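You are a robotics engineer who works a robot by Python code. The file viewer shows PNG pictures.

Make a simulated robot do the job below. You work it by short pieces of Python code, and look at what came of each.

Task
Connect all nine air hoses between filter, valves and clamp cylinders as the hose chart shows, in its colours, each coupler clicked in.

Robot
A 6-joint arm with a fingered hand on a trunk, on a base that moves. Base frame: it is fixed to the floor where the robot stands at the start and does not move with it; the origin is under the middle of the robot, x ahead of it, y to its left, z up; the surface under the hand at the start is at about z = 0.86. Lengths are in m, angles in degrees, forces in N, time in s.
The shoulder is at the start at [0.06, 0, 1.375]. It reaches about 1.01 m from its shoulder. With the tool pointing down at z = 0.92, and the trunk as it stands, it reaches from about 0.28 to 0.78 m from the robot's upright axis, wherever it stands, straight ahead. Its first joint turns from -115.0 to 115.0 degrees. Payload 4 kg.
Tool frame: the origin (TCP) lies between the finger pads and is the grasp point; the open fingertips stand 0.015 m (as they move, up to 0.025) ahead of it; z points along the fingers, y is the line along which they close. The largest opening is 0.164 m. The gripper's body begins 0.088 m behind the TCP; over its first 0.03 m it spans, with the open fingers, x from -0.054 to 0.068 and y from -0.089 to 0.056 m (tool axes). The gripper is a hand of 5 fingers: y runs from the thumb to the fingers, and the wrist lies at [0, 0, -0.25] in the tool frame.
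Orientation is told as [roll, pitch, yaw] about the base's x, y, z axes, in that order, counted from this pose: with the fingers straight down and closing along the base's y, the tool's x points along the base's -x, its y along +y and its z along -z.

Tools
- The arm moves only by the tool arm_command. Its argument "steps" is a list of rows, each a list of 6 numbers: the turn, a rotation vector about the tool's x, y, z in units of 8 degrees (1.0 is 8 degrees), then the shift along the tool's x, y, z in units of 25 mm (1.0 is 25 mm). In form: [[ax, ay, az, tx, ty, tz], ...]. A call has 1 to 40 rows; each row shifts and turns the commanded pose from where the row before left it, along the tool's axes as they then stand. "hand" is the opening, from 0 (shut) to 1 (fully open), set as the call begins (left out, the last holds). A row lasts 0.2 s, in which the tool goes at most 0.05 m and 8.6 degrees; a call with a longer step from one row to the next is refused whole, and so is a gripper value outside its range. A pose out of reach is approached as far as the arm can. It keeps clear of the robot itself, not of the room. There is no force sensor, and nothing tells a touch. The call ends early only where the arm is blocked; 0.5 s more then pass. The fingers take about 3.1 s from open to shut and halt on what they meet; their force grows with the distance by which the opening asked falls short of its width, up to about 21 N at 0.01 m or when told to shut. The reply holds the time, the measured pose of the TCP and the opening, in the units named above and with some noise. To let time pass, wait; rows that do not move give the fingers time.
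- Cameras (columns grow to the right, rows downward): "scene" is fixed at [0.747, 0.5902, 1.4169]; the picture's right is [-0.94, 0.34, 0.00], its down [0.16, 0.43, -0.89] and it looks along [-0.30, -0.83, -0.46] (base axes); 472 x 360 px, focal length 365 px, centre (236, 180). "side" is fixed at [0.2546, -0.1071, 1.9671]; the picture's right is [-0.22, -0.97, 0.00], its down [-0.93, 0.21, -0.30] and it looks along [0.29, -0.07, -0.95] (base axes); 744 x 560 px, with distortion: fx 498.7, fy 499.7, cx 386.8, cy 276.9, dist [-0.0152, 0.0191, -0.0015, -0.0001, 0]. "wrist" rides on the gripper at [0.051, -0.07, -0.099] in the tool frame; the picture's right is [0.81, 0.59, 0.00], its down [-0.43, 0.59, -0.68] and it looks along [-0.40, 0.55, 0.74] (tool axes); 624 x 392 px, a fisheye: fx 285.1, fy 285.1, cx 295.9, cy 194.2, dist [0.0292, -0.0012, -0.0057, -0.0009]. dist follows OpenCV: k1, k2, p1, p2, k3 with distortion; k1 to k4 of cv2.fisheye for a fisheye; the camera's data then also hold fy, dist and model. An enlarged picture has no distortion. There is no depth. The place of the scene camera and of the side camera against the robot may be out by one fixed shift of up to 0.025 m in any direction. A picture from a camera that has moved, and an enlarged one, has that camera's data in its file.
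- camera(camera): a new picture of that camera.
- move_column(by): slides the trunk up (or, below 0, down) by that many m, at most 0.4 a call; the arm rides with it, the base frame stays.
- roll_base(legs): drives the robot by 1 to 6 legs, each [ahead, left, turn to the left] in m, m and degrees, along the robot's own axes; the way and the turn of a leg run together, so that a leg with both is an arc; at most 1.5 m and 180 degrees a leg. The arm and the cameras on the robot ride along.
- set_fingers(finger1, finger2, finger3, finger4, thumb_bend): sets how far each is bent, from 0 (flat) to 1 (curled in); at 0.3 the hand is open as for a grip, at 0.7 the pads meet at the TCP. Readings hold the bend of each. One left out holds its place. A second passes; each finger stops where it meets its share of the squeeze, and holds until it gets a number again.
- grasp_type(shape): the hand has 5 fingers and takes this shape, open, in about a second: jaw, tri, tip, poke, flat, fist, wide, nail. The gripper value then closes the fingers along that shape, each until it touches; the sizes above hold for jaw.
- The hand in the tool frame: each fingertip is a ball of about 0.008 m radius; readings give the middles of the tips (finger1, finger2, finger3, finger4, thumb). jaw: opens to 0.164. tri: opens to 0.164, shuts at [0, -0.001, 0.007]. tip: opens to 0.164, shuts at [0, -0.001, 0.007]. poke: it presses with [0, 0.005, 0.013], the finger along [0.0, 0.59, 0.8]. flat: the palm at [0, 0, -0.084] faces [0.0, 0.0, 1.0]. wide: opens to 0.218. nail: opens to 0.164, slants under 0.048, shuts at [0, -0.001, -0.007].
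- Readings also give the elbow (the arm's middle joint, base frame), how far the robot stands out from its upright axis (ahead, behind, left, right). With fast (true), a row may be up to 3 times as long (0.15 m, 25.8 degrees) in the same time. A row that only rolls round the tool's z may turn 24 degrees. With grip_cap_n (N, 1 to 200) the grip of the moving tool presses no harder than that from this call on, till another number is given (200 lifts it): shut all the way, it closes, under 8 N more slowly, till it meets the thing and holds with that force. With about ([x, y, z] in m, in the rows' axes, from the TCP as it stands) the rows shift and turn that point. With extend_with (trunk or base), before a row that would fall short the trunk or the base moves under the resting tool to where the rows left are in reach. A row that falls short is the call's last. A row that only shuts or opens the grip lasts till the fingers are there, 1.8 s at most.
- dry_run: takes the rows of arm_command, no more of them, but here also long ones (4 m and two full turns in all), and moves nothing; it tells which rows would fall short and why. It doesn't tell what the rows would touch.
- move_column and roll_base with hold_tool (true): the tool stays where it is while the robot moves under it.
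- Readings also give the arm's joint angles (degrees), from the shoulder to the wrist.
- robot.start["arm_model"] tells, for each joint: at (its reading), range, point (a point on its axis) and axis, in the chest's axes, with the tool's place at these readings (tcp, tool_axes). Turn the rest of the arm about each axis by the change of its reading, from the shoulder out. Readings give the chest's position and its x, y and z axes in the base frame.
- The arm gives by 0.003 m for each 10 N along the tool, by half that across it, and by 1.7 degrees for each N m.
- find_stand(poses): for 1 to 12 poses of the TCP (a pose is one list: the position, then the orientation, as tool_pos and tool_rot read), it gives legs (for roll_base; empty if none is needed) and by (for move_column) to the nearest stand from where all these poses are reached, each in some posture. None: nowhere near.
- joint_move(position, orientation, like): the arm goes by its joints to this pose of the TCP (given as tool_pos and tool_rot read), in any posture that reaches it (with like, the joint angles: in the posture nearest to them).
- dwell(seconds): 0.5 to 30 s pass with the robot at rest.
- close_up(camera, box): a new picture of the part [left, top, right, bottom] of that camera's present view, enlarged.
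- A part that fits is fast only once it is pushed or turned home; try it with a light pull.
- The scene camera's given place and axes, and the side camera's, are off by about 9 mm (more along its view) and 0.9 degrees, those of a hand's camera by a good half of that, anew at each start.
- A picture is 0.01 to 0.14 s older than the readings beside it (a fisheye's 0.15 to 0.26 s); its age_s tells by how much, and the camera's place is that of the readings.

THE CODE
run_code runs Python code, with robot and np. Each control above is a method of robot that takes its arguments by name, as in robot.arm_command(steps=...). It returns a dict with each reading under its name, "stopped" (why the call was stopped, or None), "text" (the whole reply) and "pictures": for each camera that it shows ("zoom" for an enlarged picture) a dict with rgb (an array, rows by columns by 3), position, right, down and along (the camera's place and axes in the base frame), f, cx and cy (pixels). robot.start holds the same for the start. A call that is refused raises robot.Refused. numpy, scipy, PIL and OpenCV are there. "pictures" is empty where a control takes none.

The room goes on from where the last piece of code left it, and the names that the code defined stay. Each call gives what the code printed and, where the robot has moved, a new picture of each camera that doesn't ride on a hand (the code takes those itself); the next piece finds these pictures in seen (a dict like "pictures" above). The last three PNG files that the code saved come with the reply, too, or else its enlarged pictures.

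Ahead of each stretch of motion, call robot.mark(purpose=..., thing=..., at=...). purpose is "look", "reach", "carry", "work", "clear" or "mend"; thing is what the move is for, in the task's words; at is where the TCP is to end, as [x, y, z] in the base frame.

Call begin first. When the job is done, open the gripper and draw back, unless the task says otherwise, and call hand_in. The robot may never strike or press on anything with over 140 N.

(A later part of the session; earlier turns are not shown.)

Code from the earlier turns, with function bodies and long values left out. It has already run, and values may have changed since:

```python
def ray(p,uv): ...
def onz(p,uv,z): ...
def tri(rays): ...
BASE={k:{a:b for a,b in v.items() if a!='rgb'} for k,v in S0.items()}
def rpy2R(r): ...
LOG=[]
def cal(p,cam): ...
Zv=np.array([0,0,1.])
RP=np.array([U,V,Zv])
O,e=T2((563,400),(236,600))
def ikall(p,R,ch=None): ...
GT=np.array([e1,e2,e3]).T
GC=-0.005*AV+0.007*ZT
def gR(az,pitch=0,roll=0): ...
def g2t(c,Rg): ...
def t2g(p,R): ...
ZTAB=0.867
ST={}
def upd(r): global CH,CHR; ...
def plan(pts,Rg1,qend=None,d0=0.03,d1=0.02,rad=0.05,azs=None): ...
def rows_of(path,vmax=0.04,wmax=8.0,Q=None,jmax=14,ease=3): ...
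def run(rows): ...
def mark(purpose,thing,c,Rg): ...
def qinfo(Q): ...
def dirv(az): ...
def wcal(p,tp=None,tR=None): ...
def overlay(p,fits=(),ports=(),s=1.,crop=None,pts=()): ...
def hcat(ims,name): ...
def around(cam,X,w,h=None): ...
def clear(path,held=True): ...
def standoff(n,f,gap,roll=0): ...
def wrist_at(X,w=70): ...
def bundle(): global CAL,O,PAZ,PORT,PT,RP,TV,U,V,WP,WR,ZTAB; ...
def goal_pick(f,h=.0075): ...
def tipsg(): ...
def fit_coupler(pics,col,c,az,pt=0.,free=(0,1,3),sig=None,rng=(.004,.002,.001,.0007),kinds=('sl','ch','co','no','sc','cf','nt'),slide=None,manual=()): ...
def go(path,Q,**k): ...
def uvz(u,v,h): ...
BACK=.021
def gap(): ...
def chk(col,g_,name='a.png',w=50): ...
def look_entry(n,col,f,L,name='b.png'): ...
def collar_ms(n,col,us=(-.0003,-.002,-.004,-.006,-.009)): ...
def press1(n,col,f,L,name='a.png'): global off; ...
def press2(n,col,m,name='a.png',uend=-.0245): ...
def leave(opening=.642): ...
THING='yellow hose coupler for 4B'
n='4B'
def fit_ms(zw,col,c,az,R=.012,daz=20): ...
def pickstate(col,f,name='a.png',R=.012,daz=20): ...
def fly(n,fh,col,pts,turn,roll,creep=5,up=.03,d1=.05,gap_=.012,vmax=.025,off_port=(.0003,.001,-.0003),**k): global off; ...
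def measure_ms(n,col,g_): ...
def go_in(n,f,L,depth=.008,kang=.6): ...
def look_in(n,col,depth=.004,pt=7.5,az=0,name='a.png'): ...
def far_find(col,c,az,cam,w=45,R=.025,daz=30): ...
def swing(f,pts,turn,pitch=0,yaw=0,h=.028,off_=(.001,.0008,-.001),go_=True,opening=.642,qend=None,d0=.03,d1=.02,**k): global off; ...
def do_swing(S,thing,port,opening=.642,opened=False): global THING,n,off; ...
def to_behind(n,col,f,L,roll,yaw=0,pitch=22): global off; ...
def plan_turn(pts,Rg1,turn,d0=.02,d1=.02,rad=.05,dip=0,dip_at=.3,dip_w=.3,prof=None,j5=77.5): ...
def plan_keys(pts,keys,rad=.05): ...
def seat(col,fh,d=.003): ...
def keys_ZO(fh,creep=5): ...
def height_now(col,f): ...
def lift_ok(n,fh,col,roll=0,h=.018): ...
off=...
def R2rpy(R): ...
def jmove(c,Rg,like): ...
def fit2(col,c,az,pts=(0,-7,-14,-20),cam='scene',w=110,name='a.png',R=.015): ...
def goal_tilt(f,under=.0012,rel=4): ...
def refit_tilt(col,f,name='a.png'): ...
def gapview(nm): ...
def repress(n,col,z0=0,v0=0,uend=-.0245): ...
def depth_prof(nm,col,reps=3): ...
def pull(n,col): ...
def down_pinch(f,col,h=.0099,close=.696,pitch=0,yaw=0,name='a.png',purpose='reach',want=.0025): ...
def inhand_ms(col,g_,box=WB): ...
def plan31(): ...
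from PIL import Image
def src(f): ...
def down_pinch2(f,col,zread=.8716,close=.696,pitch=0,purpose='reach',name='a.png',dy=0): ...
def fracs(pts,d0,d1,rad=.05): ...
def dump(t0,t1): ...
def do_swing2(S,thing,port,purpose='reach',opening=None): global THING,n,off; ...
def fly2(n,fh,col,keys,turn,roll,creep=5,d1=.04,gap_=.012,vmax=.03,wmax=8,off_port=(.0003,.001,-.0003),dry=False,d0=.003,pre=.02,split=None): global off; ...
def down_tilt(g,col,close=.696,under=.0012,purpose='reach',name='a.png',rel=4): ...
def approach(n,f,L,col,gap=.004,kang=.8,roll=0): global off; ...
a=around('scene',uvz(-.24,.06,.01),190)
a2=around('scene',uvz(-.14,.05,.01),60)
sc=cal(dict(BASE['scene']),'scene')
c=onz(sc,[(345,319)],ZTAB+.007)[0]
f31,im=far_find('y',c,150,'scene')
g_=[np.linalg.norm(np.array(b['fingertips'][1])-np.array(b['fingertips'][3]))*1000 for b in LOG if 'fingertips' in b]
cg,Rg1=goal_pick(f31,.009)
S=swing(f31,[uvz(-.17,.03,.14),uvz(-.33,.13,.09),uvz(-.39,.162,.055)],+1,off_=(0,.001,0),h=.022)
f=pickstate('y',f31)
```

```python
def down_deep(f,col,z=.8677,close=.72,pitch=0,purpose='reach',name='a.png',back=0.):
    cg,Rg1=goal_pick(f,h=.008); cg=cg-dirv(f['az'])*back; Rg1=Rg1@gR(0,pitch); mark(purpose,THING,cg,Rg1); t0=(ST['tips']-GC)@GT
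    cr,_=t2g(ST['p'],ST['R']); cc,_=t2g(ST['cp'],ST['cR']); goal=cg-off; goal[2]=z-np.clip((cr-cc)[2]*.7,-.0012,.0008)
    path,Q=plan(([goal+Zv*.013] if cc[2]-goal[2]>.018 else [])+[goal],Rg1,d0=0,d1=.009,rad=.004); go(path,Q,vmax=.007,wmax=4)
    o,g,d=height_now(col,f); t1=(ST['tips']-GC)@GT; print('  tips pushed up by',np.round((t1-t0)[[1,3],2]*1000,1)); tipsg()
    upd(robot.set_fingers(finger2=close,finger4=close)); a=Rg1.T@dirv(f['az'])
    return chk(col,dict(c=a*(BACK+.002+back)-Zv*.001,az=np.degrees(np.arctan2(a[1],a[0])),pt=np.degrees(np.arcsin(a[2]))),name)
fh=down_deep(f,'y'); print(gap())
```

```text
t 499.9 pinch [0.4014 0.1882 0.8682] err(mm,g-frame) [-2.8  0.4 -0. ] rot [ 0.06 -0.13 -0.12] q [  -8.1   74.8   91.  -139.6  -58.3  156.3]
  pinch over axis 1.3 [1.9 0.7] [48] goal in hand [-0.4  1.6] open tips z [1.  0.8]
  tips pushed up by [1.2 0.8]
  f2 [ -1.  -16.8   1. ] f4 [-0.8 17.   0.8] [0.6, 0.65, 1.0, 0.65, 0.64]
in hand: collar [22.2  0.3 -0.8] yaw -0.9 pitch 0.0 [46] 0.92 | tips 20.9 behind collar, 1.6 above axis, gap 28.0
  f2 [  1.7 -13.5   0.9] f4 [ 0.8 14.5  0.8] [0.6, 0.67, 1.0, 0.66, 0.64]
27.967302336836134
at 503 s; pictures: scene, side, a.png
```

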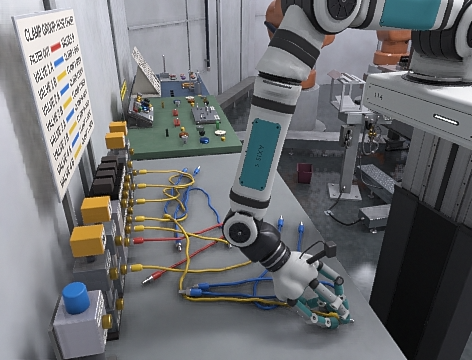

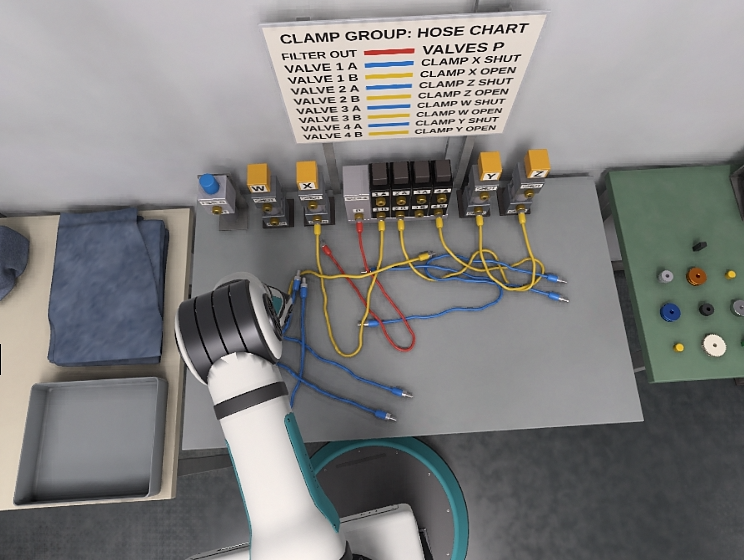

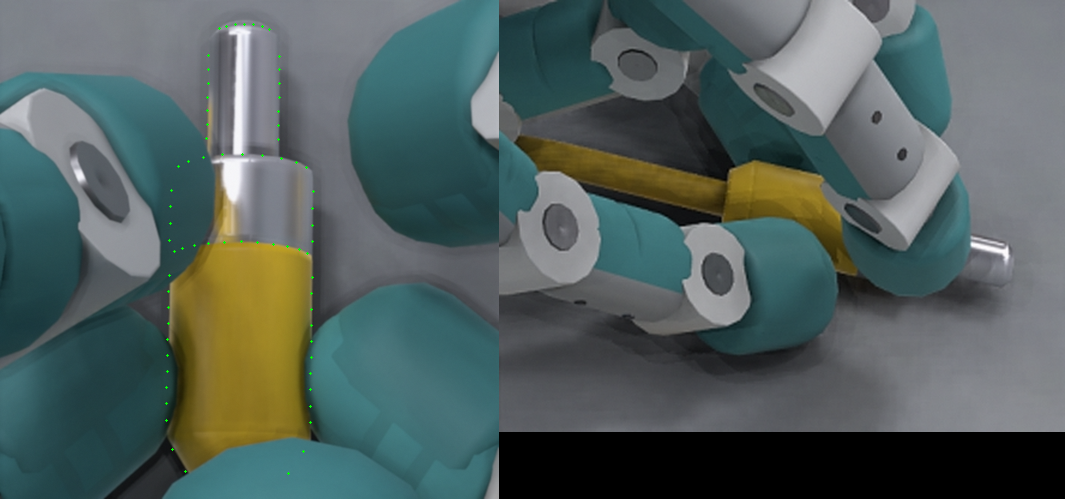

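```python
def lift_slow(n,fh,col,roll=0):
    c1,Rg1=standoff(n,fh,.012,roll); mark('carry',THING,c1,Rg1); up=ST['cR'].T@Zv
    run([[0.,0.,0.]+[float(v) for v in up*d/.025] for d in (.0008,.0008,.001,.0015,.003,.005,.005,.003)]); f=chk(col,fh,'b.png')
    return f,(gap()>25.0 and f['c'][2]>-.008 and f['n'][0]>25)
fh,ok=lift_slow(n,fh,'y'); print(ok,gap())
```

```text
t 505.1 pinch [0.4009 0.1904 0.8877] err(mm,g-frame) [-1.1 -1.  -0.6] rot [ 0.15 -0.09 -0.12] q [  -8.1   71.7   93.6 -139.8  -58.6  156.7]
in hand: collar [26.6  1.6 -6.8] yaw 0.5 pitch 1.4 [38] 0.95 | tips 23.2 behind collar, 7.2 above axis, gap 26.8
  f2 [  3.5 -10.9  -0.3] f4 [ 3.  15.9 -0.2] [0.6, 0.66, 1.0, 0.65, 0.64]
True 26.75331755128698
at 505 s; pictures: scene, side, b.png
```

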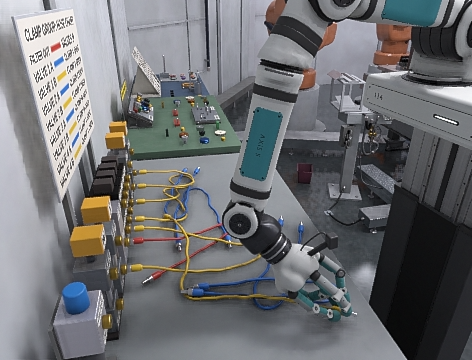

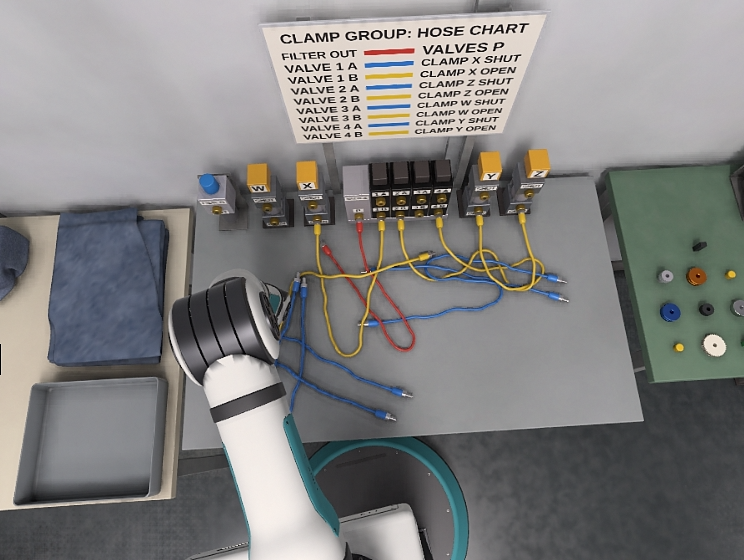

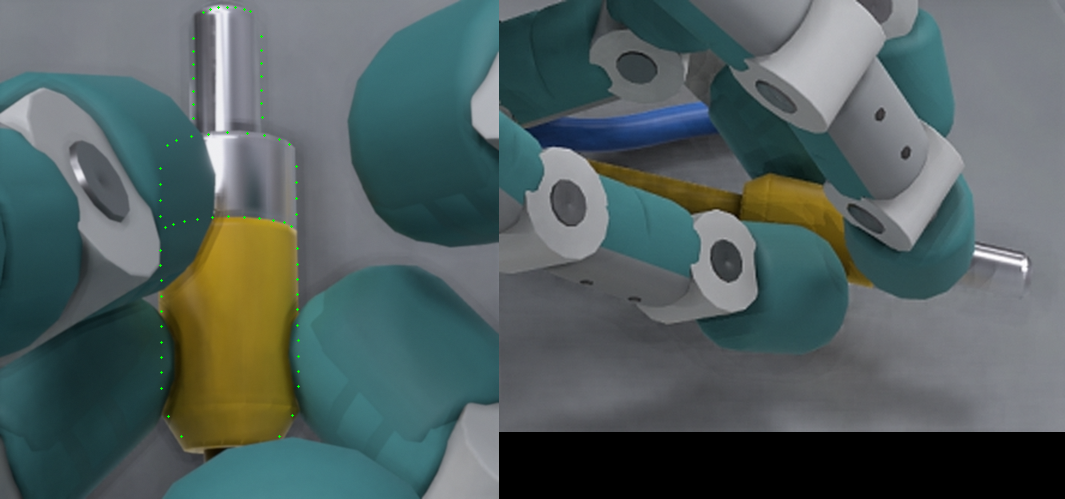

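```python
fh['c']=np.array([.0252,.0016,-.0028]); fh['pt']=1.
K31=[(-.405,.215,.036,98),(-.365,.255,.04,42),(-.29,.245,.045,-8),(-.20,.16,.052,-38),(-.125,.108,.055,-24)]
fly2(n,fh,'y',K31,-1,0,creep=3,dry=True)
f,L=fly2(n,fh,'y',K31,-1,0,creep=3,split=2,vmax=.028)
```

```text
turn -150 length 0.45 dip 0.0
q min [ -43.   63.   94. -140.  -59.  124.] max [ -6.  72. 128.  86. -28. 157.] end [-10.  67.  95.  31. -28. 131.] ok True
max u (mm) [-185. -288. -324. -285. -242. -208. -171. -136. -101.  -57.  -12.] worst -12
min h (mm) [17. 25. 30. 33. 36. 39. 41. 43. 44. 44. 42.] worst 17
nose pitch [0, -1, -2, -3, -4, -4, -5, -5, -4, -4, -4]
rows 32
[[  -8   72   94 -140  -59  157]
 [  -8   66  116  -88  -47  142]
 [ -27   65  128  -16  -58  139]
 [ -42   63  122   31  -49  148]
 [ -42   63  113   61  -42  139]
 [ -39   64  106   79  -41  130]
 [ -34   65  102   86  -41  125]
 [ -29   65  102   80  -39  124]
 [ -22   64  103   62  -36  127]
 [ -13   65  102   34  -32  133]]
turn -150 length 0.45 dip 0.0
q min [ -43.   63.   94. -140.  -59.  124.] max [ -6.  72. 128.  86. -28. 157.] end [-10.  67.  95.  31. -28. 131.] ok True
t 509.6 pinch [0.5117 0.2389 0.9035] err(mm,g-frame) [-0.6 -0.6 -2.4] rot [ 0.07 -0.02  0.07] q [-43.2  63.1 115.6  52.  -43.3 142.7]
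  f2 [  5.7 -12.5   0.6] f4 [ 2.2 13.9 -0.6] [0.6, 0.66, 1.0, 0.66, 0.64]
gap 26.7
t 512.8 pinch [0.7268 0.0586 0.9107] err(mm,g-frame) [-0.3 -0.8 -2.1] rot [-0.19  0.28 -0.42] q [-10.2  67.   95.   32.  -27.6 130. ]
  f2 [ 3.7 -7.5  1.1] f4 [ 2.2 10.1  1.9] [0.6, 0.69, 1.0, 0.68, 0.64]
gap 17.6
scene tie [0.2 0.1 0.1] 21 0.09
cam shift [-1.6 -3.3 -0.7] slide 0.1 | tip u,v,z [-8.5 -3.7 -3.5] yaw -1.6 pitch -5.3 sd [1.07 0.38 3.01 1.83 2.53 2.45] [4, 1] 1.0 | in hand [30.5  1.6 -3. ] -1.0 -1.3
at 513 s; pictures: scene, side, a.png
```

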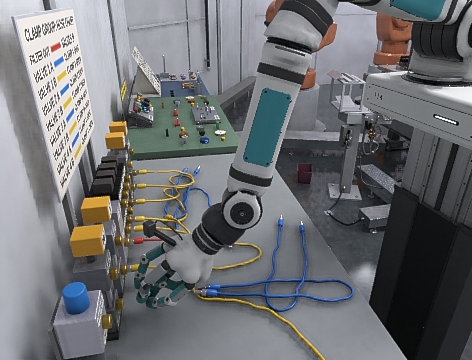

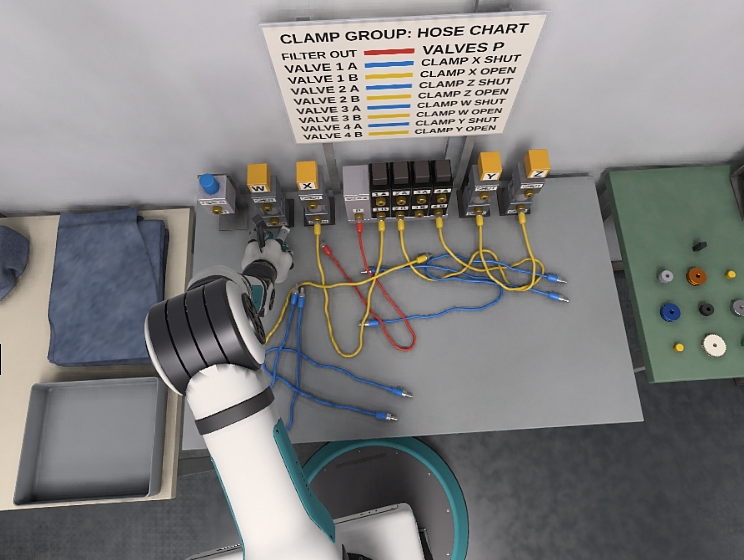

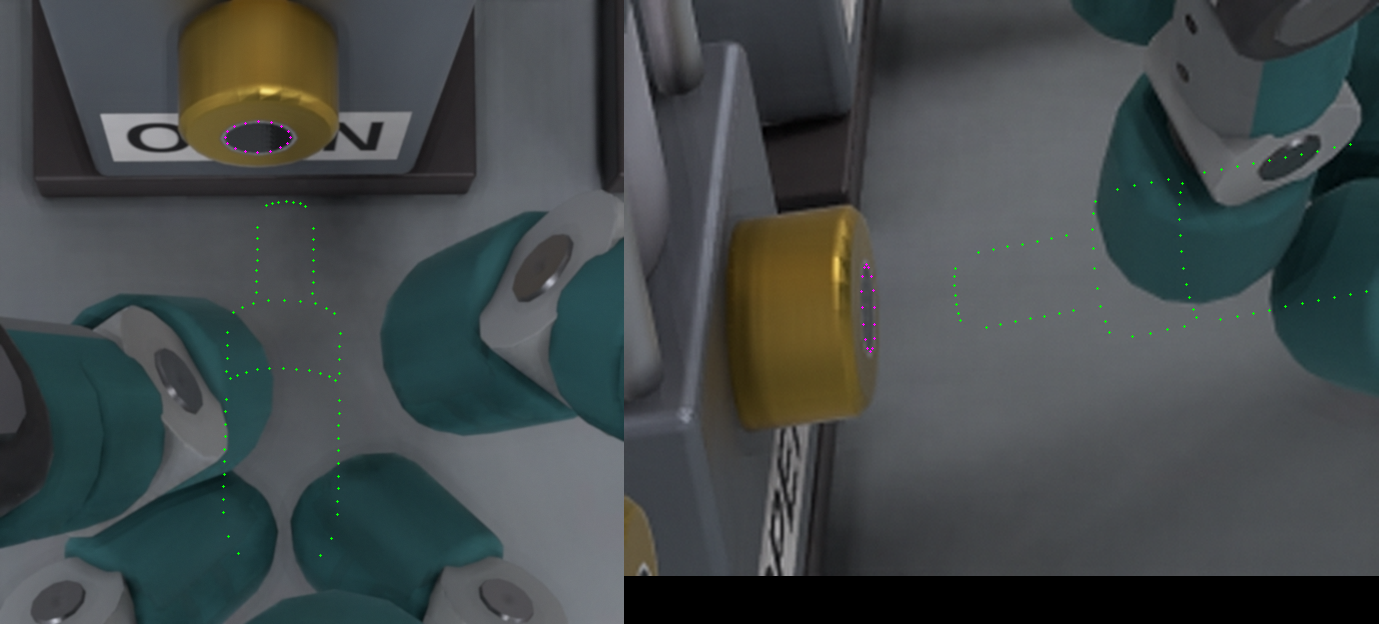

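```python
a=around('scene',uvz(-.24,.10,.01),230); hcat([overlay(a,s=2.2)],'a.png')
sc=cal(dict(BASE['scene']),'scene')
for px in [(322,358),(305,340),(290,324),(270,311),(240,302),(212,298)]: print(px,np.round((RP@(onz(sc,[px],ZTAB+.004)[0]-O))[:2],3))
hcat([overlay(around('side',uvz(-.2,-.05,0),260),s=1.5)],'b.png')
```

```text
(322, 358) [-0.34   0.251]
(305, 340) [-0.324  0.21 ]
(290, 324) [-0.309  0.17 ]
(270, 311) [-0.28   0.132]
(240, 302) [-0.226  0.096]
(212, 298) [-0.171  0.074]
at 513 s; pictures: a.png, b.png
```

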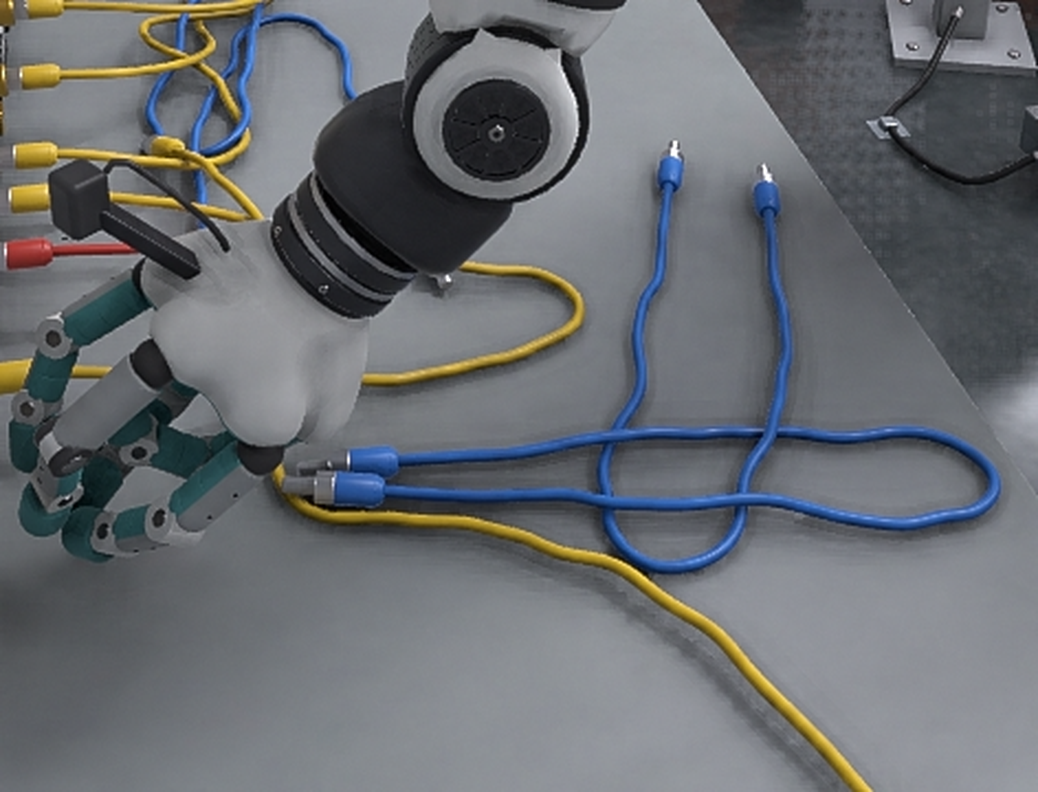

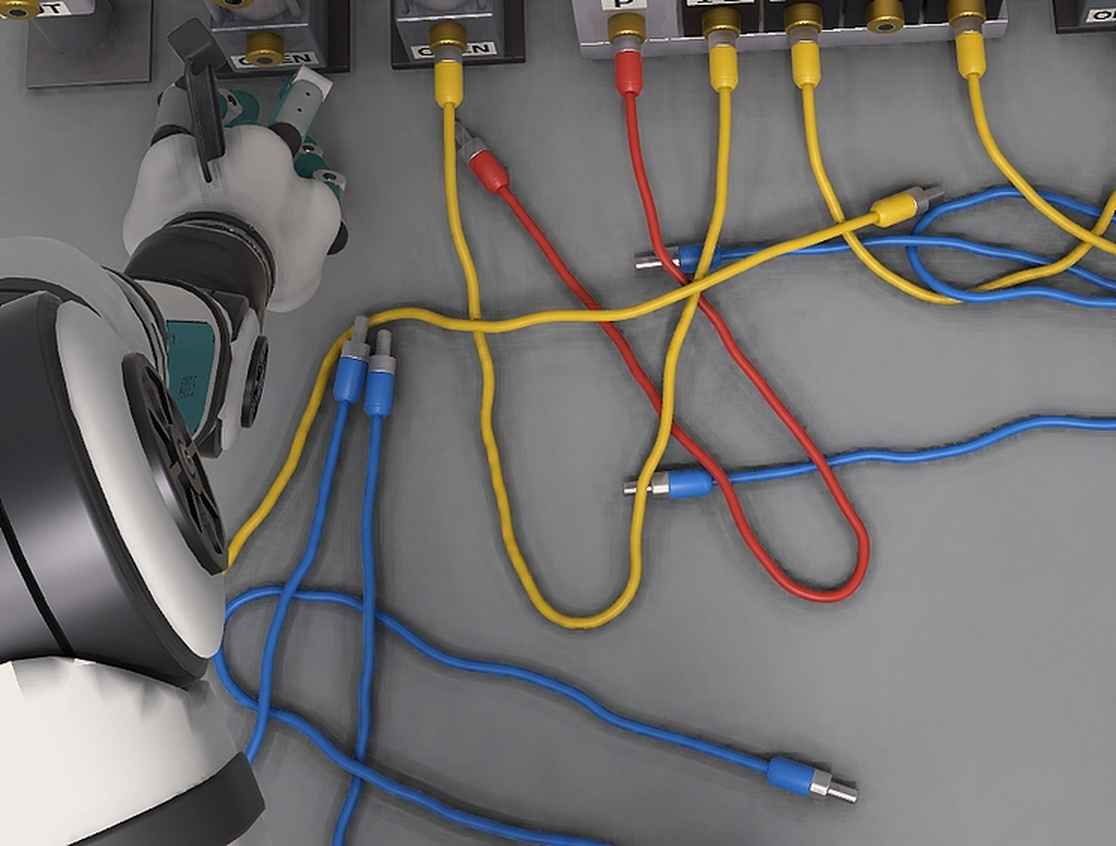

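```python
def trace(cam_img,pxs,h): return np.array([(RP@(onz(cam_img,[p],ZTAB+h)[0]-O))[:2] for p in pxs])
sz=around('side',uvz(-.2,-.05,0),260); print(np.round(trace(sz,np.array([(480,326),(520,321),(560,317),(600,316),(690,287),(478,300),(570,275),(600,316)])/1.5,.018),4))
cg=uvz(-.150,-.034,.011); Rg1=gR(PAZ-86,-10); cc,Rg=t2g(ST['cp'],ST['cR']); o=np.array([.0005,.001,0])
path,Q=plan_turn([uvz(-.10,.075,.08),uvz(-.145,-.015,.07),cg-o+Zv*.038],Rg1,-1,d0=.02,d1=.005); qinfo(Q); clear(path,False); S=(path,Q,cg,Rg1,o)
```

```text
[[-0.1489 -0.0108]
 [-0.1473 -0.0324]
 [-0.1464 -0.0539]
 [-0.1471 -0.0755]
 [-0.1335 -0.1247]
 [-0.1341 -0.01  ]
 [-0.1229 -0.0601]
 [-0.1471 -0.0755]]
turn -85 length 0.18 dip 0.0
q min [-16.  62.  82.  29. -52. 107.] max [-10.  70. 102. 131. -28. 133.] end [-10.  70.  82. 131. -52. 109.] ok True
max u (mm) [-19. -33. -45. -55. -64. -71. -78. -85. -91. -91. -91.] worst -19
min h (mm) [42. 50. 58. 63. 66. 66. 65. 62. 58. 51. 40.] worst 40
nose pitch [-4, -4, -4, -5, -6, -7, -7, -8, -9, -10, -10]
at 513 s; pictures: 980_zoom.png
```

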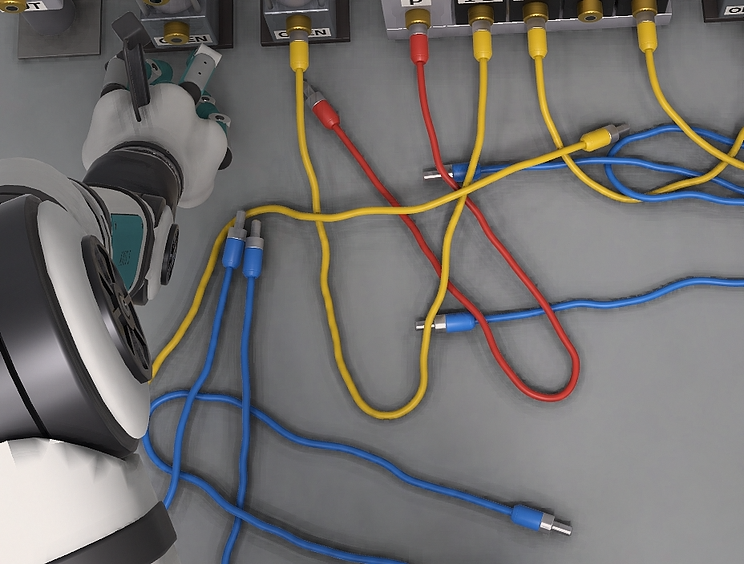

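```python
cg=uvz(-.147,-.042,.011); Rg1=gR(PAZ-88,-10)
path,Q=plan_turn([uvz(-.10,.072,.08),uvz(-.143,-.02,.07),cg-o+Zv*.036],Rg1,-1,d0=.02,d1=.005); S=(path,Q,cg,Rg1,o)
do_swing2(S,'yellow hose, its middle','WO','reach',.645)
def hose_view(X,name='a.png',w=150,ws=60):
    z=wrist_at(X,w); zw=wcal(z,ST['cp']+off,ST['cR']); sc=around('scene',X,ws)
    hcat([overlay(zw,pts=[X],s=1.),overlay(sc,pts=[X],s=1.4)],name); return zw,sc
zw,scz=hose_view(uvz(-.147,-.042,.018))
```

```text
turn -87 length 0.19 dip 0.0
t 517.4 pinch [ 0.6097 -0.0644  0.9074] err(mm,g-frame) [ 1.  -0.5 -0.4] rot [ 0.05 -0.08  0.08] q [ -8.8  70.8  80.6 131.7 -52.3 108.7]
  f2 [ -2.  -20.2  -0.3] f4 [-0.8 18.8 -0.4] [0.6, 0.64, 1.0, 0.64, 0.64]
at 517 s; pictures: scene, side, a.png
```

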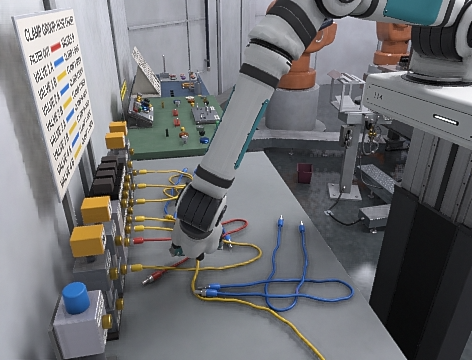

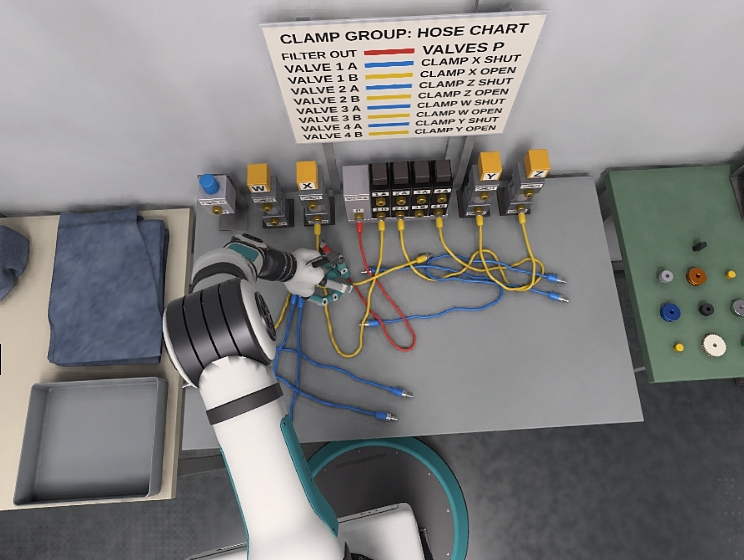

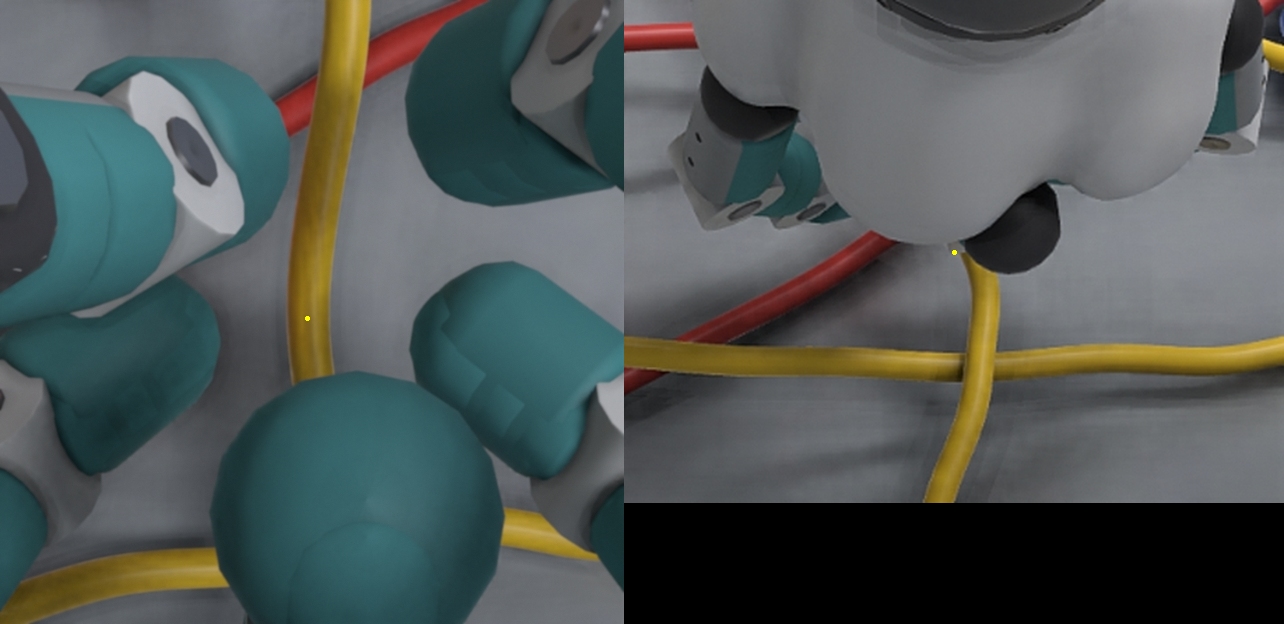

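```python
cg=uvz(-.1475,-.042,.0100); mark('reach',THING,cg,Rg1)
path,Q=plan([cg-off],Rg1,d0=0,d1=.01); go(path,Q,vmax=.009,wmax=4); tipsg()
upd(robot.set_fingers(finger2=.715,finger4=.715)); tipsg(); print(gap())
zw,scz=hose_view(uvz(-.147,-.042,.016))
```

```text
t 519.3 pinch [ 0.6105 -0.0645  0.8696] err(mm,g-frame) [ 1.2  0.8 -1.2] rot [ 0.02 -0.21  0.01] q [ -8.8  76.3  75.9 131.2 -51.9 109.5]
  f2 [ -2.  -20.2  -0.3] f4 [-0.7 19.4 -0.5] [0.6, 0.64, 1.0, 0.64, 0.64]
  f2 [ 1.3 -7.2  3.1] f4 [1.3 7.8 3. ] [0.6, 0.7, 1.0, 0.7, 0.64]
14.903355326905414
at 520 s; pictures: scene, side, a.png
```

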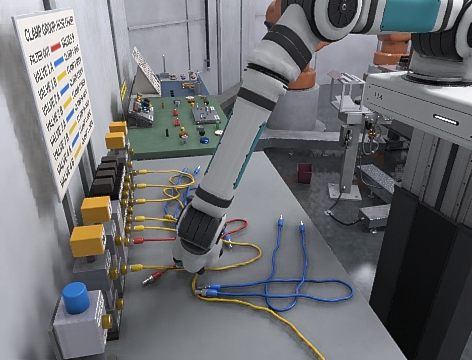

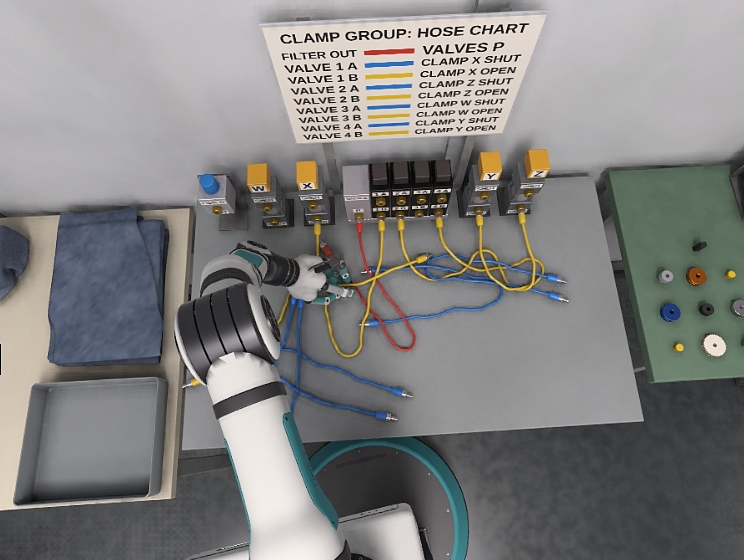

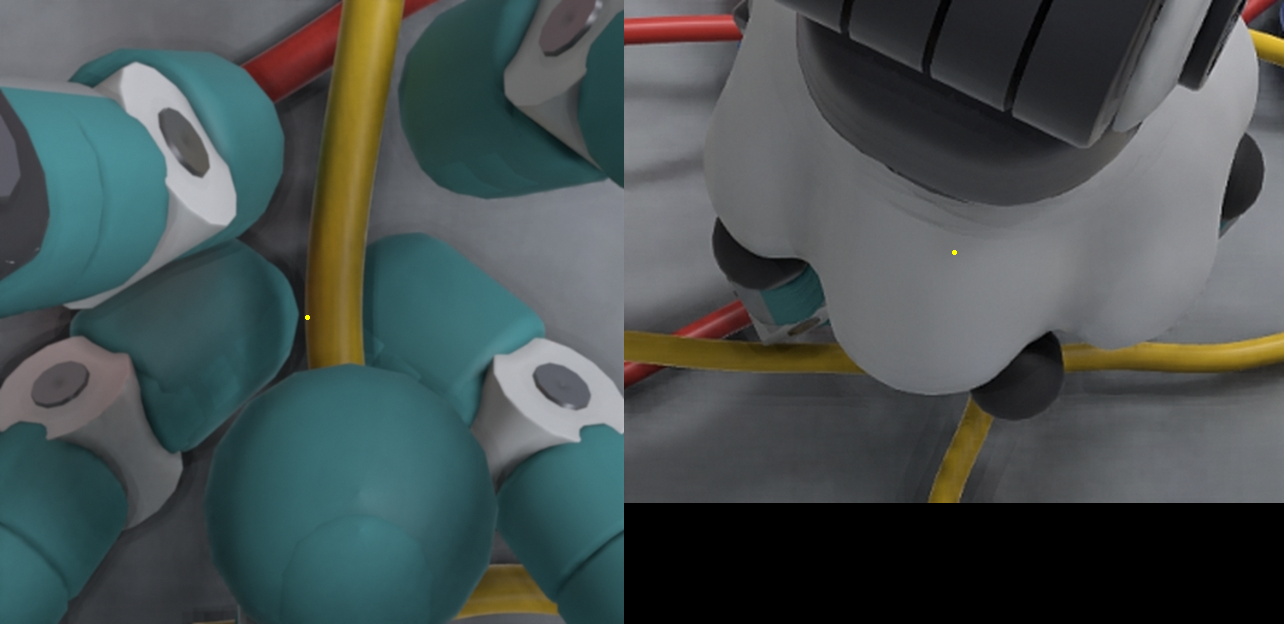

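```python
c1=uvz(-.285,-.12,.032); Rg1=gR(-72,-8); mark('carry',THING,c1,Rg1)
path,Q=plan_turn([uvz(-.152,-.044,.06),uvz(-.225,-.08,.078),uvz(-.275,-.113,.06),c1],Rg1,+1,d0=.04,d1=.01,rad=.03); qinfo(Q); clear(path,False)
go(path,Q,vmax=.022,wmax=6); tipsg()
w=robot.camera(camera='wrist')['pictures']['wrist']['rgb']; hcat([Image.fromarray(w).resize((936,588)),overlay(around('scene',uvz(-.24,0,.01),260),s=1.6)],'a.png')
```

```text
turn 26 length 0.21 dip 0.0
q min [ -9.  58.  76.  75. -52. 109.] max [ -6.  76. 120. 131. -39. 148.] end [ -6.  63. 120.  75. -41. 148.] ok True
max u (mm) [ -87.  -89.  -95. -111. -133. -155. -177. -197. -214. -229. -237.] worst -87
min h (mm) [ 1. 21. 41. 54. 60. 64. 65. 61. 54. 41. 22.] worst 1
nose pitch [-10, -10, -10, -10, -10, -9, -9, -9, -8, -8, -8]
t 523.2 pinch [ 0.4604 -0.1178  0.8913] err(mm,g-frame) [ 1.  -1.7 -1.6] rot [ 0.22 -0.01  0.08] q [ -5.7  62.8 120.   74.1 -40.7 148.6]
  f2 [ 1.3 -7.2  3.1] f4 [1.3 7.8 3. ] [0.6, 0.7, 1.0, 0.7, 0.64]
at 523 s; pictures: scene, side, a.png
```

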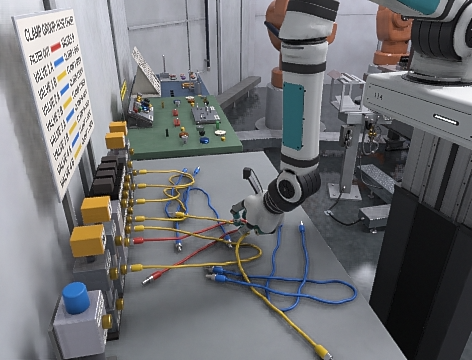

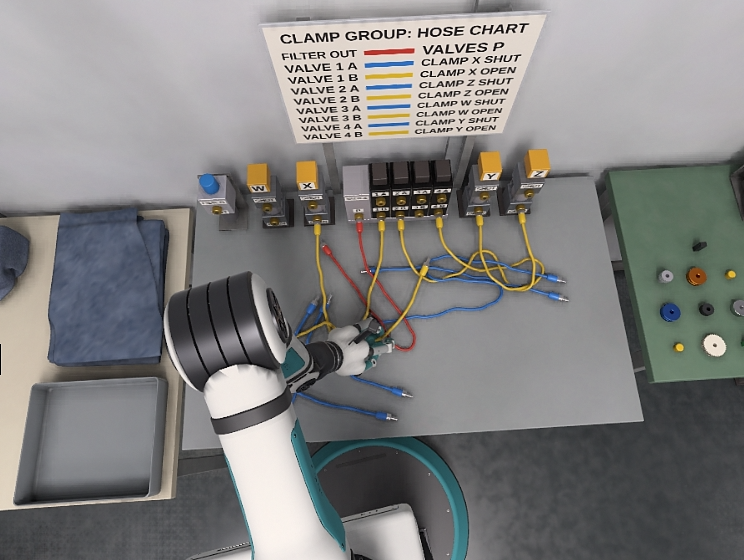

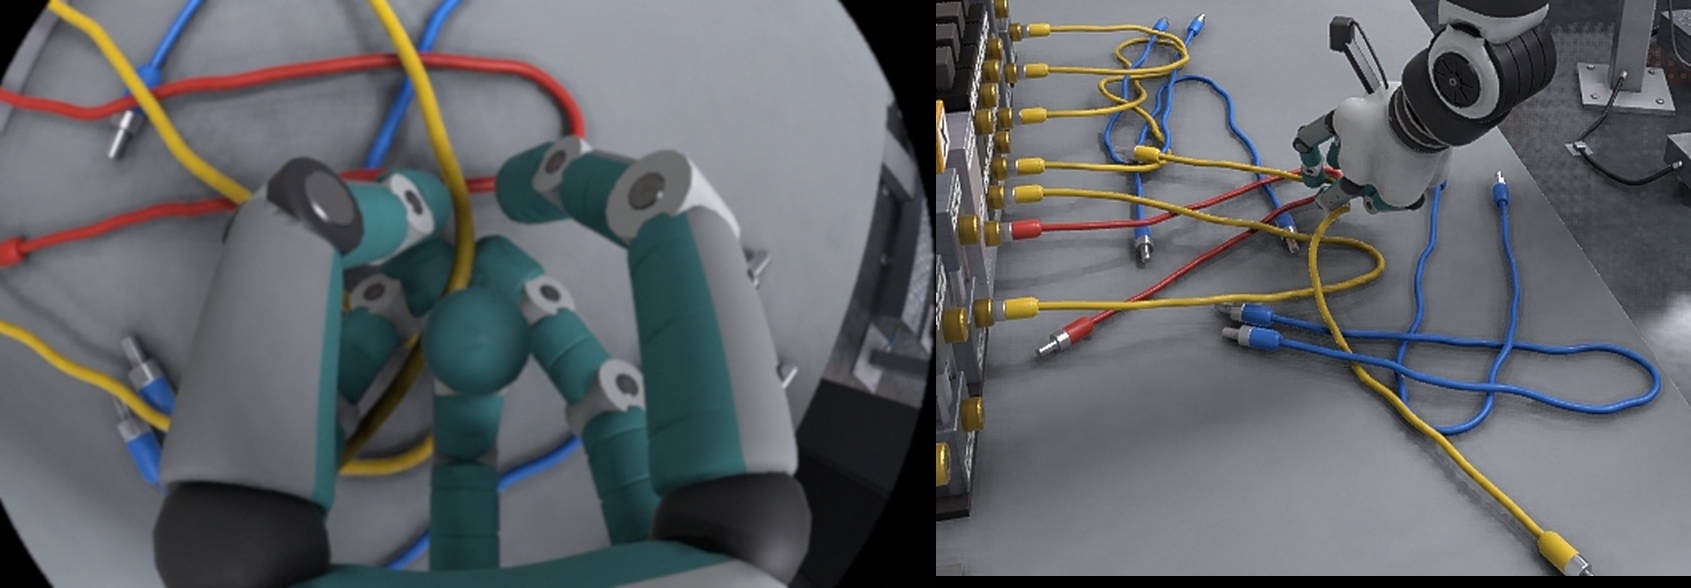

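```python
c1=uvz(-.287,-.122,.016); mark('carry',THING,c1,Rg1); path,Q=plan([c1],Rg1,d0=0,d1=.001); go(path,Q,vmax=.008)
mark('clear',THING,c1+Zv*.05,Rg1); upd(robot.set_fingers(finger2=.65,finger4=.65))
sz=around('side',uvz(-.13,-.235,0),70); scz=around('scene',uvz(-.13,-.235,.01),50)
hcat([overlay(sz,s=1.),overlay(scz,s=1.5)],'a.png'); hcat([overlay(around('scene',uvz(-.24,.04,.01),130),s=2)],'b.png')
```

```text
t 524.6 pinch [ 0.4584 -0.1188  0.8763] err(mm,g-frame) [ 0.3 -1.2 -0.7] rot [ 0.18 -0.14  0.11] q [ -5.6  65.5 118.4  72.9 -41.  150.1]
at 526 s; pictures: scene, side, a.png, b.png
```

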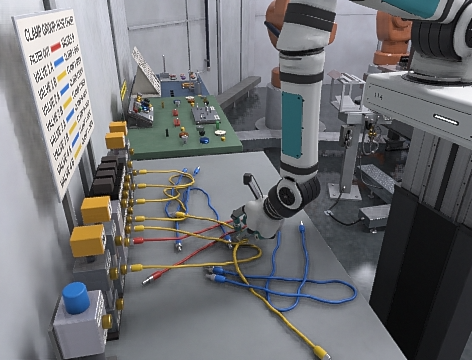

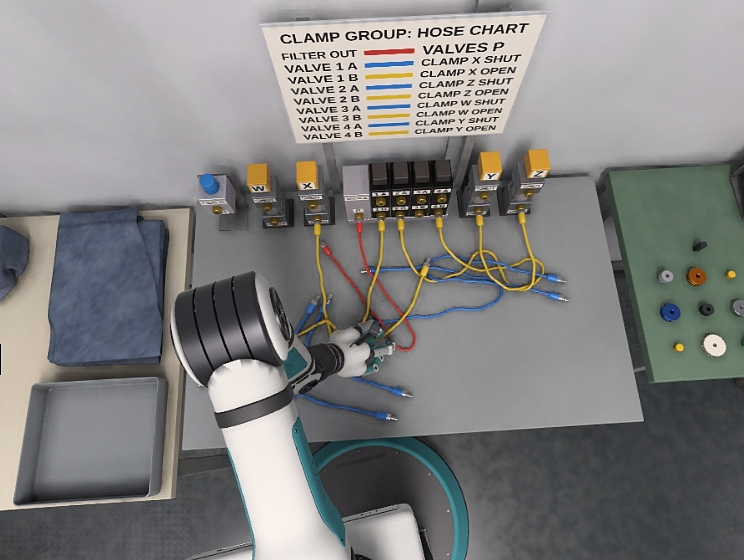

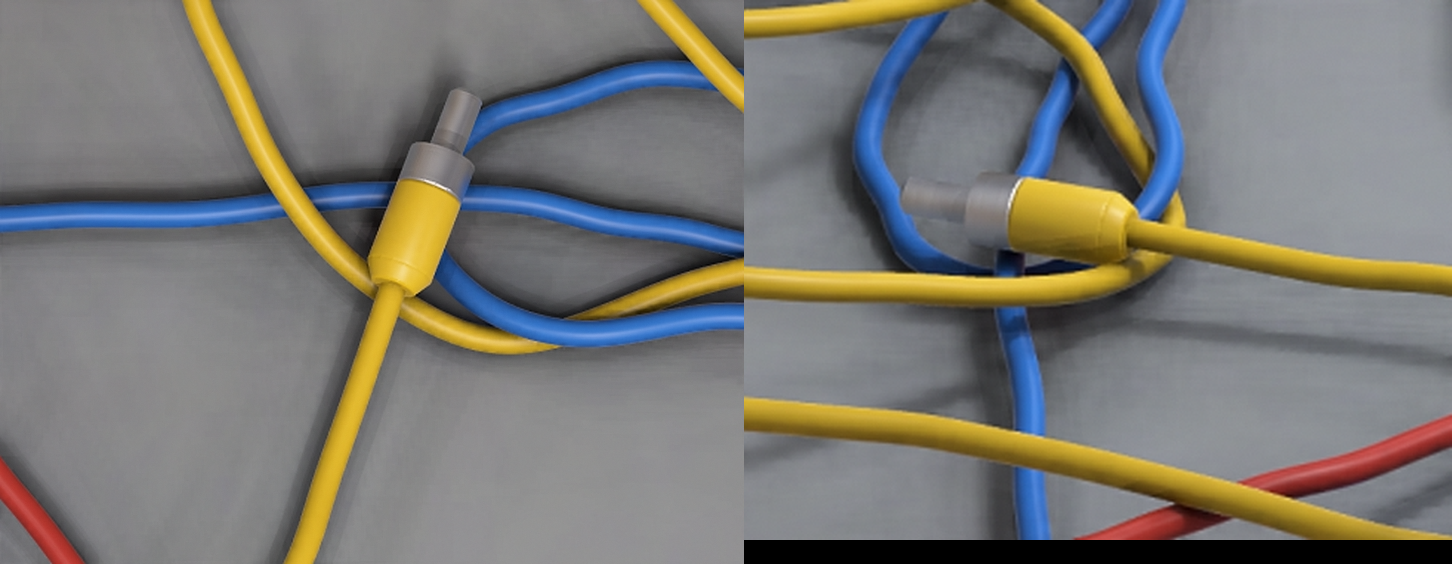

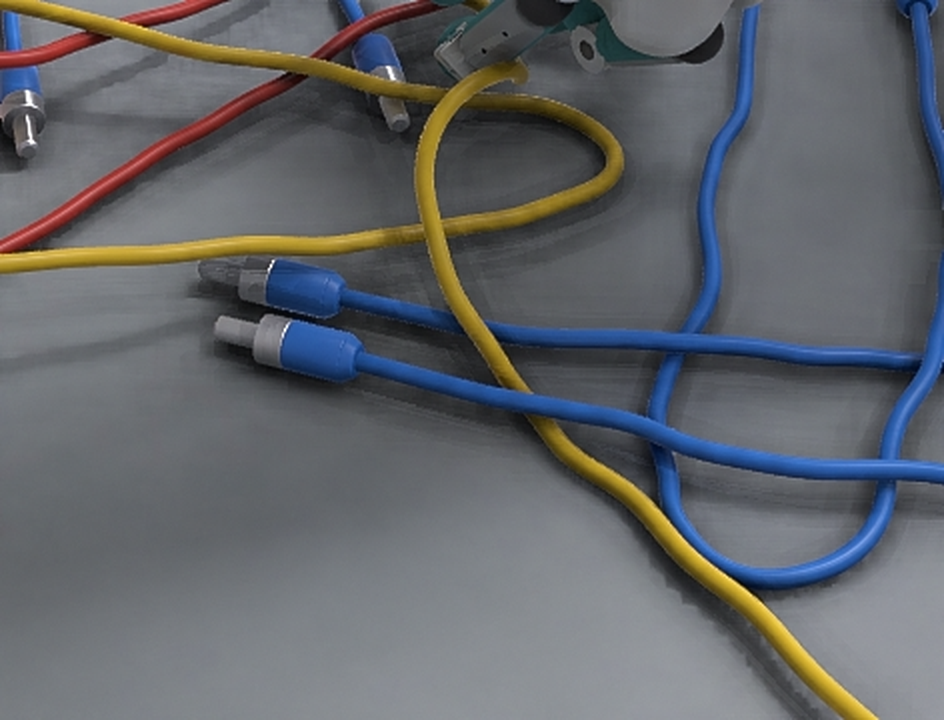

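```python
def fit_fixed(col,c,az,pts=(0,-8,8),name='a.png',ws=45,dh=(0,)):
    sz=around('side',np.array(c)-dirv(az)*.01,ws); scz=around('scene',np.array(c)-dirv(az)*.01,40); best=None
    for p_ in pts:
      for h_ in dh:
        for dx in (0,-.004,.004):
            try: g=fit_coupler([sz,scz],col,np.array(c)+dirv(az)*dx+Zv*h_,az,p_,free=(0,1,2,3,4),sig=(.004,.004,.004,6,6),slide=.003)
            except Exception: continue
            s=sum(g['n'])*g['inl']
            if best is None or s>best[0]: best=(s,g)
    f=best[1]; print(col,'collar uv',np.round((RP@(f['c']-O))[:2],4),'h %.1f az %.1f pt %.1f'%((f['c'][2]-ZTAB)*1000,f['az'],f['pt']),f['n'])
    hcat([overlay(sz,[f],s=.75),overlay(scz,[f],s=1.2)],name); return f
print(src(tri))
o1,d1=ray(sz,[(444,157)]); o2,d2=ray(scz,[((975-744)/1.5,209/1.5)])
A=np.array([d1[0],-d2[0]]).T; t=np.linalg.lstsq(A,np.array(o2)-np.array(o1),rcond=None)[0]; X=(o1+d1[0]*t[0]+o2+d2[0]*t[1])/2; print(RP@(X-O),X[2]-ZTAB)
f=fit_fixed('y',X,-36,dh=(0,-.003,.003))
```

```text
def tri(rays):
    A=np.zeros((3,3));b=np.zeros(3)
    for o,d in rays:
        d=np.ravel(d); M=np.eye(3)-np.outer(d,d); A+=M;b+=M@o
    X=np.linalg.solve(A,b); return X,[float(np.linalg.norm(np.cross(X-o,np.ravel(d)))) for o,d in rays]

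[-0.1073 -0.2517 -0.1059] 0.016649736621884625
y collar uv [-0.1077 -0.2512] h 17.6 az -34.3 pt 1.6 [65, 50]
at 526 s; pictures: a.png
```

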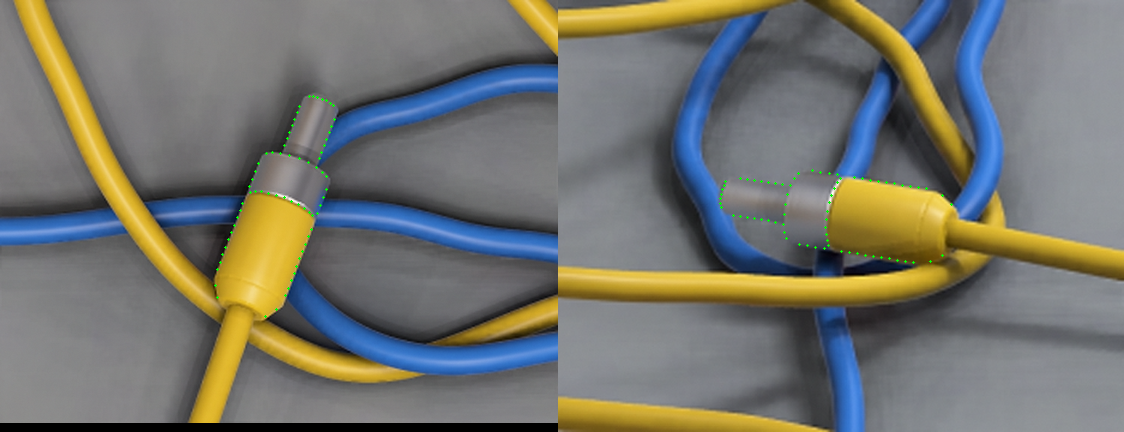

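```python
f30=f; cg,Rg1=goal_tilt(f,under=.0015,rel=-3); cc,Rg=t2g(ST['cp'],ST['cR']); o=np.array([.0005,.001,0])
path,Q=plan_turn([cc+Zv*.05,uvz(-.18,-.205,.07),cg-o+Zv*.026],Rg1,+1,d0=.035,d1=.01,rad=.04); qinfo(Q); clear(path,False)
do_swing2((path,Q,cg,Rg1,o),'yellow hose coupler for 3B','3B')
g=fit2('y',f['c'],f['az'],pts=(2,),R=.008) if False else None
def refit_free(col,f,name='a.png',under=.0015,rel=-3):
    z=wrist_at(np.array(f['c'])-dirv(f['az'])*.010,110); zw=wcal(z,ST['cp']+off,ST['cR']); best=None
    for dx in (0,-.003,.003):
      for dy in (0,-.003,.003):
        try: g=fit_coupler([zw],col,f['c']+dirv(f['az'])*dx+dirv(f['az']+90)*dy,f['az'],f['pt'],free=(0,1,3),sig=(.004,.004,.002,5,2))
        except Exception: continue
        if best is None or g['n'][0]*g['inl']>best['n'][0]*best['inl']: best=g
    g=best; cc,Rg=t2g(ST['cp']+off,ST['cR']); print('h %.1f az %.1f pt %.1f'%((g['c'][2]-ZTAB)*1000,g['az'],g['pt']),g['n'],'goal in hand',np.round(Rg.T@(goal_tilt(g,under,rel)[0]-cc)*1000,1),'read dz %.1f'%((ST['p']-ST['cp']-off)[2]*1000))
    hcat([overlay(zw,[g],s=.75),overlay(around('scene',cc-Zv*.01,50),[f],s=1.2)],name); return g
g=refit_free('y',f30)
```

```text
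turn 38 length 0.24 dip 0.0
q min [ -5.  57. 108.  12. -43. 142.] max [ 23.  66. 123.  75. -40. 149.] end [ 23.  66. 108.  12. -41. 142.] ok True
max u (mm) [-239. -239. -230. -213. -194. -176. -157. -140. -122. -106.  -89.] worst -89
min h (mm) [ 6. 29. 50. 57. 58. 59. 59. 56. 50. 41. 32.] worst 6
nose pitch [-8, -8, -8, -7, -6, -5, -4, -3, -2, -2, -1]
t 528.4 pinch [ 0.5956 -0.267   0.9008] err(mm,g-frame) [ 0.3 -2.8 -1.8] rot [-0.24  0.2  -0.39] q [ 22.7  65.7 108.4  13.4 -40.8 141.9]
  f2 [ -0.5 -17.8   0.1] f4 [-0.  17.7  0.2] [0.6, 0.65, 1.0, 0.65, 0.64]
h 17.6 az -35.0 pt 1.6 [24] goal in hand [ -0.6  -5.1 -26. ] read dz -1.8
at 528 s; pictures: scene, side, a.png
```

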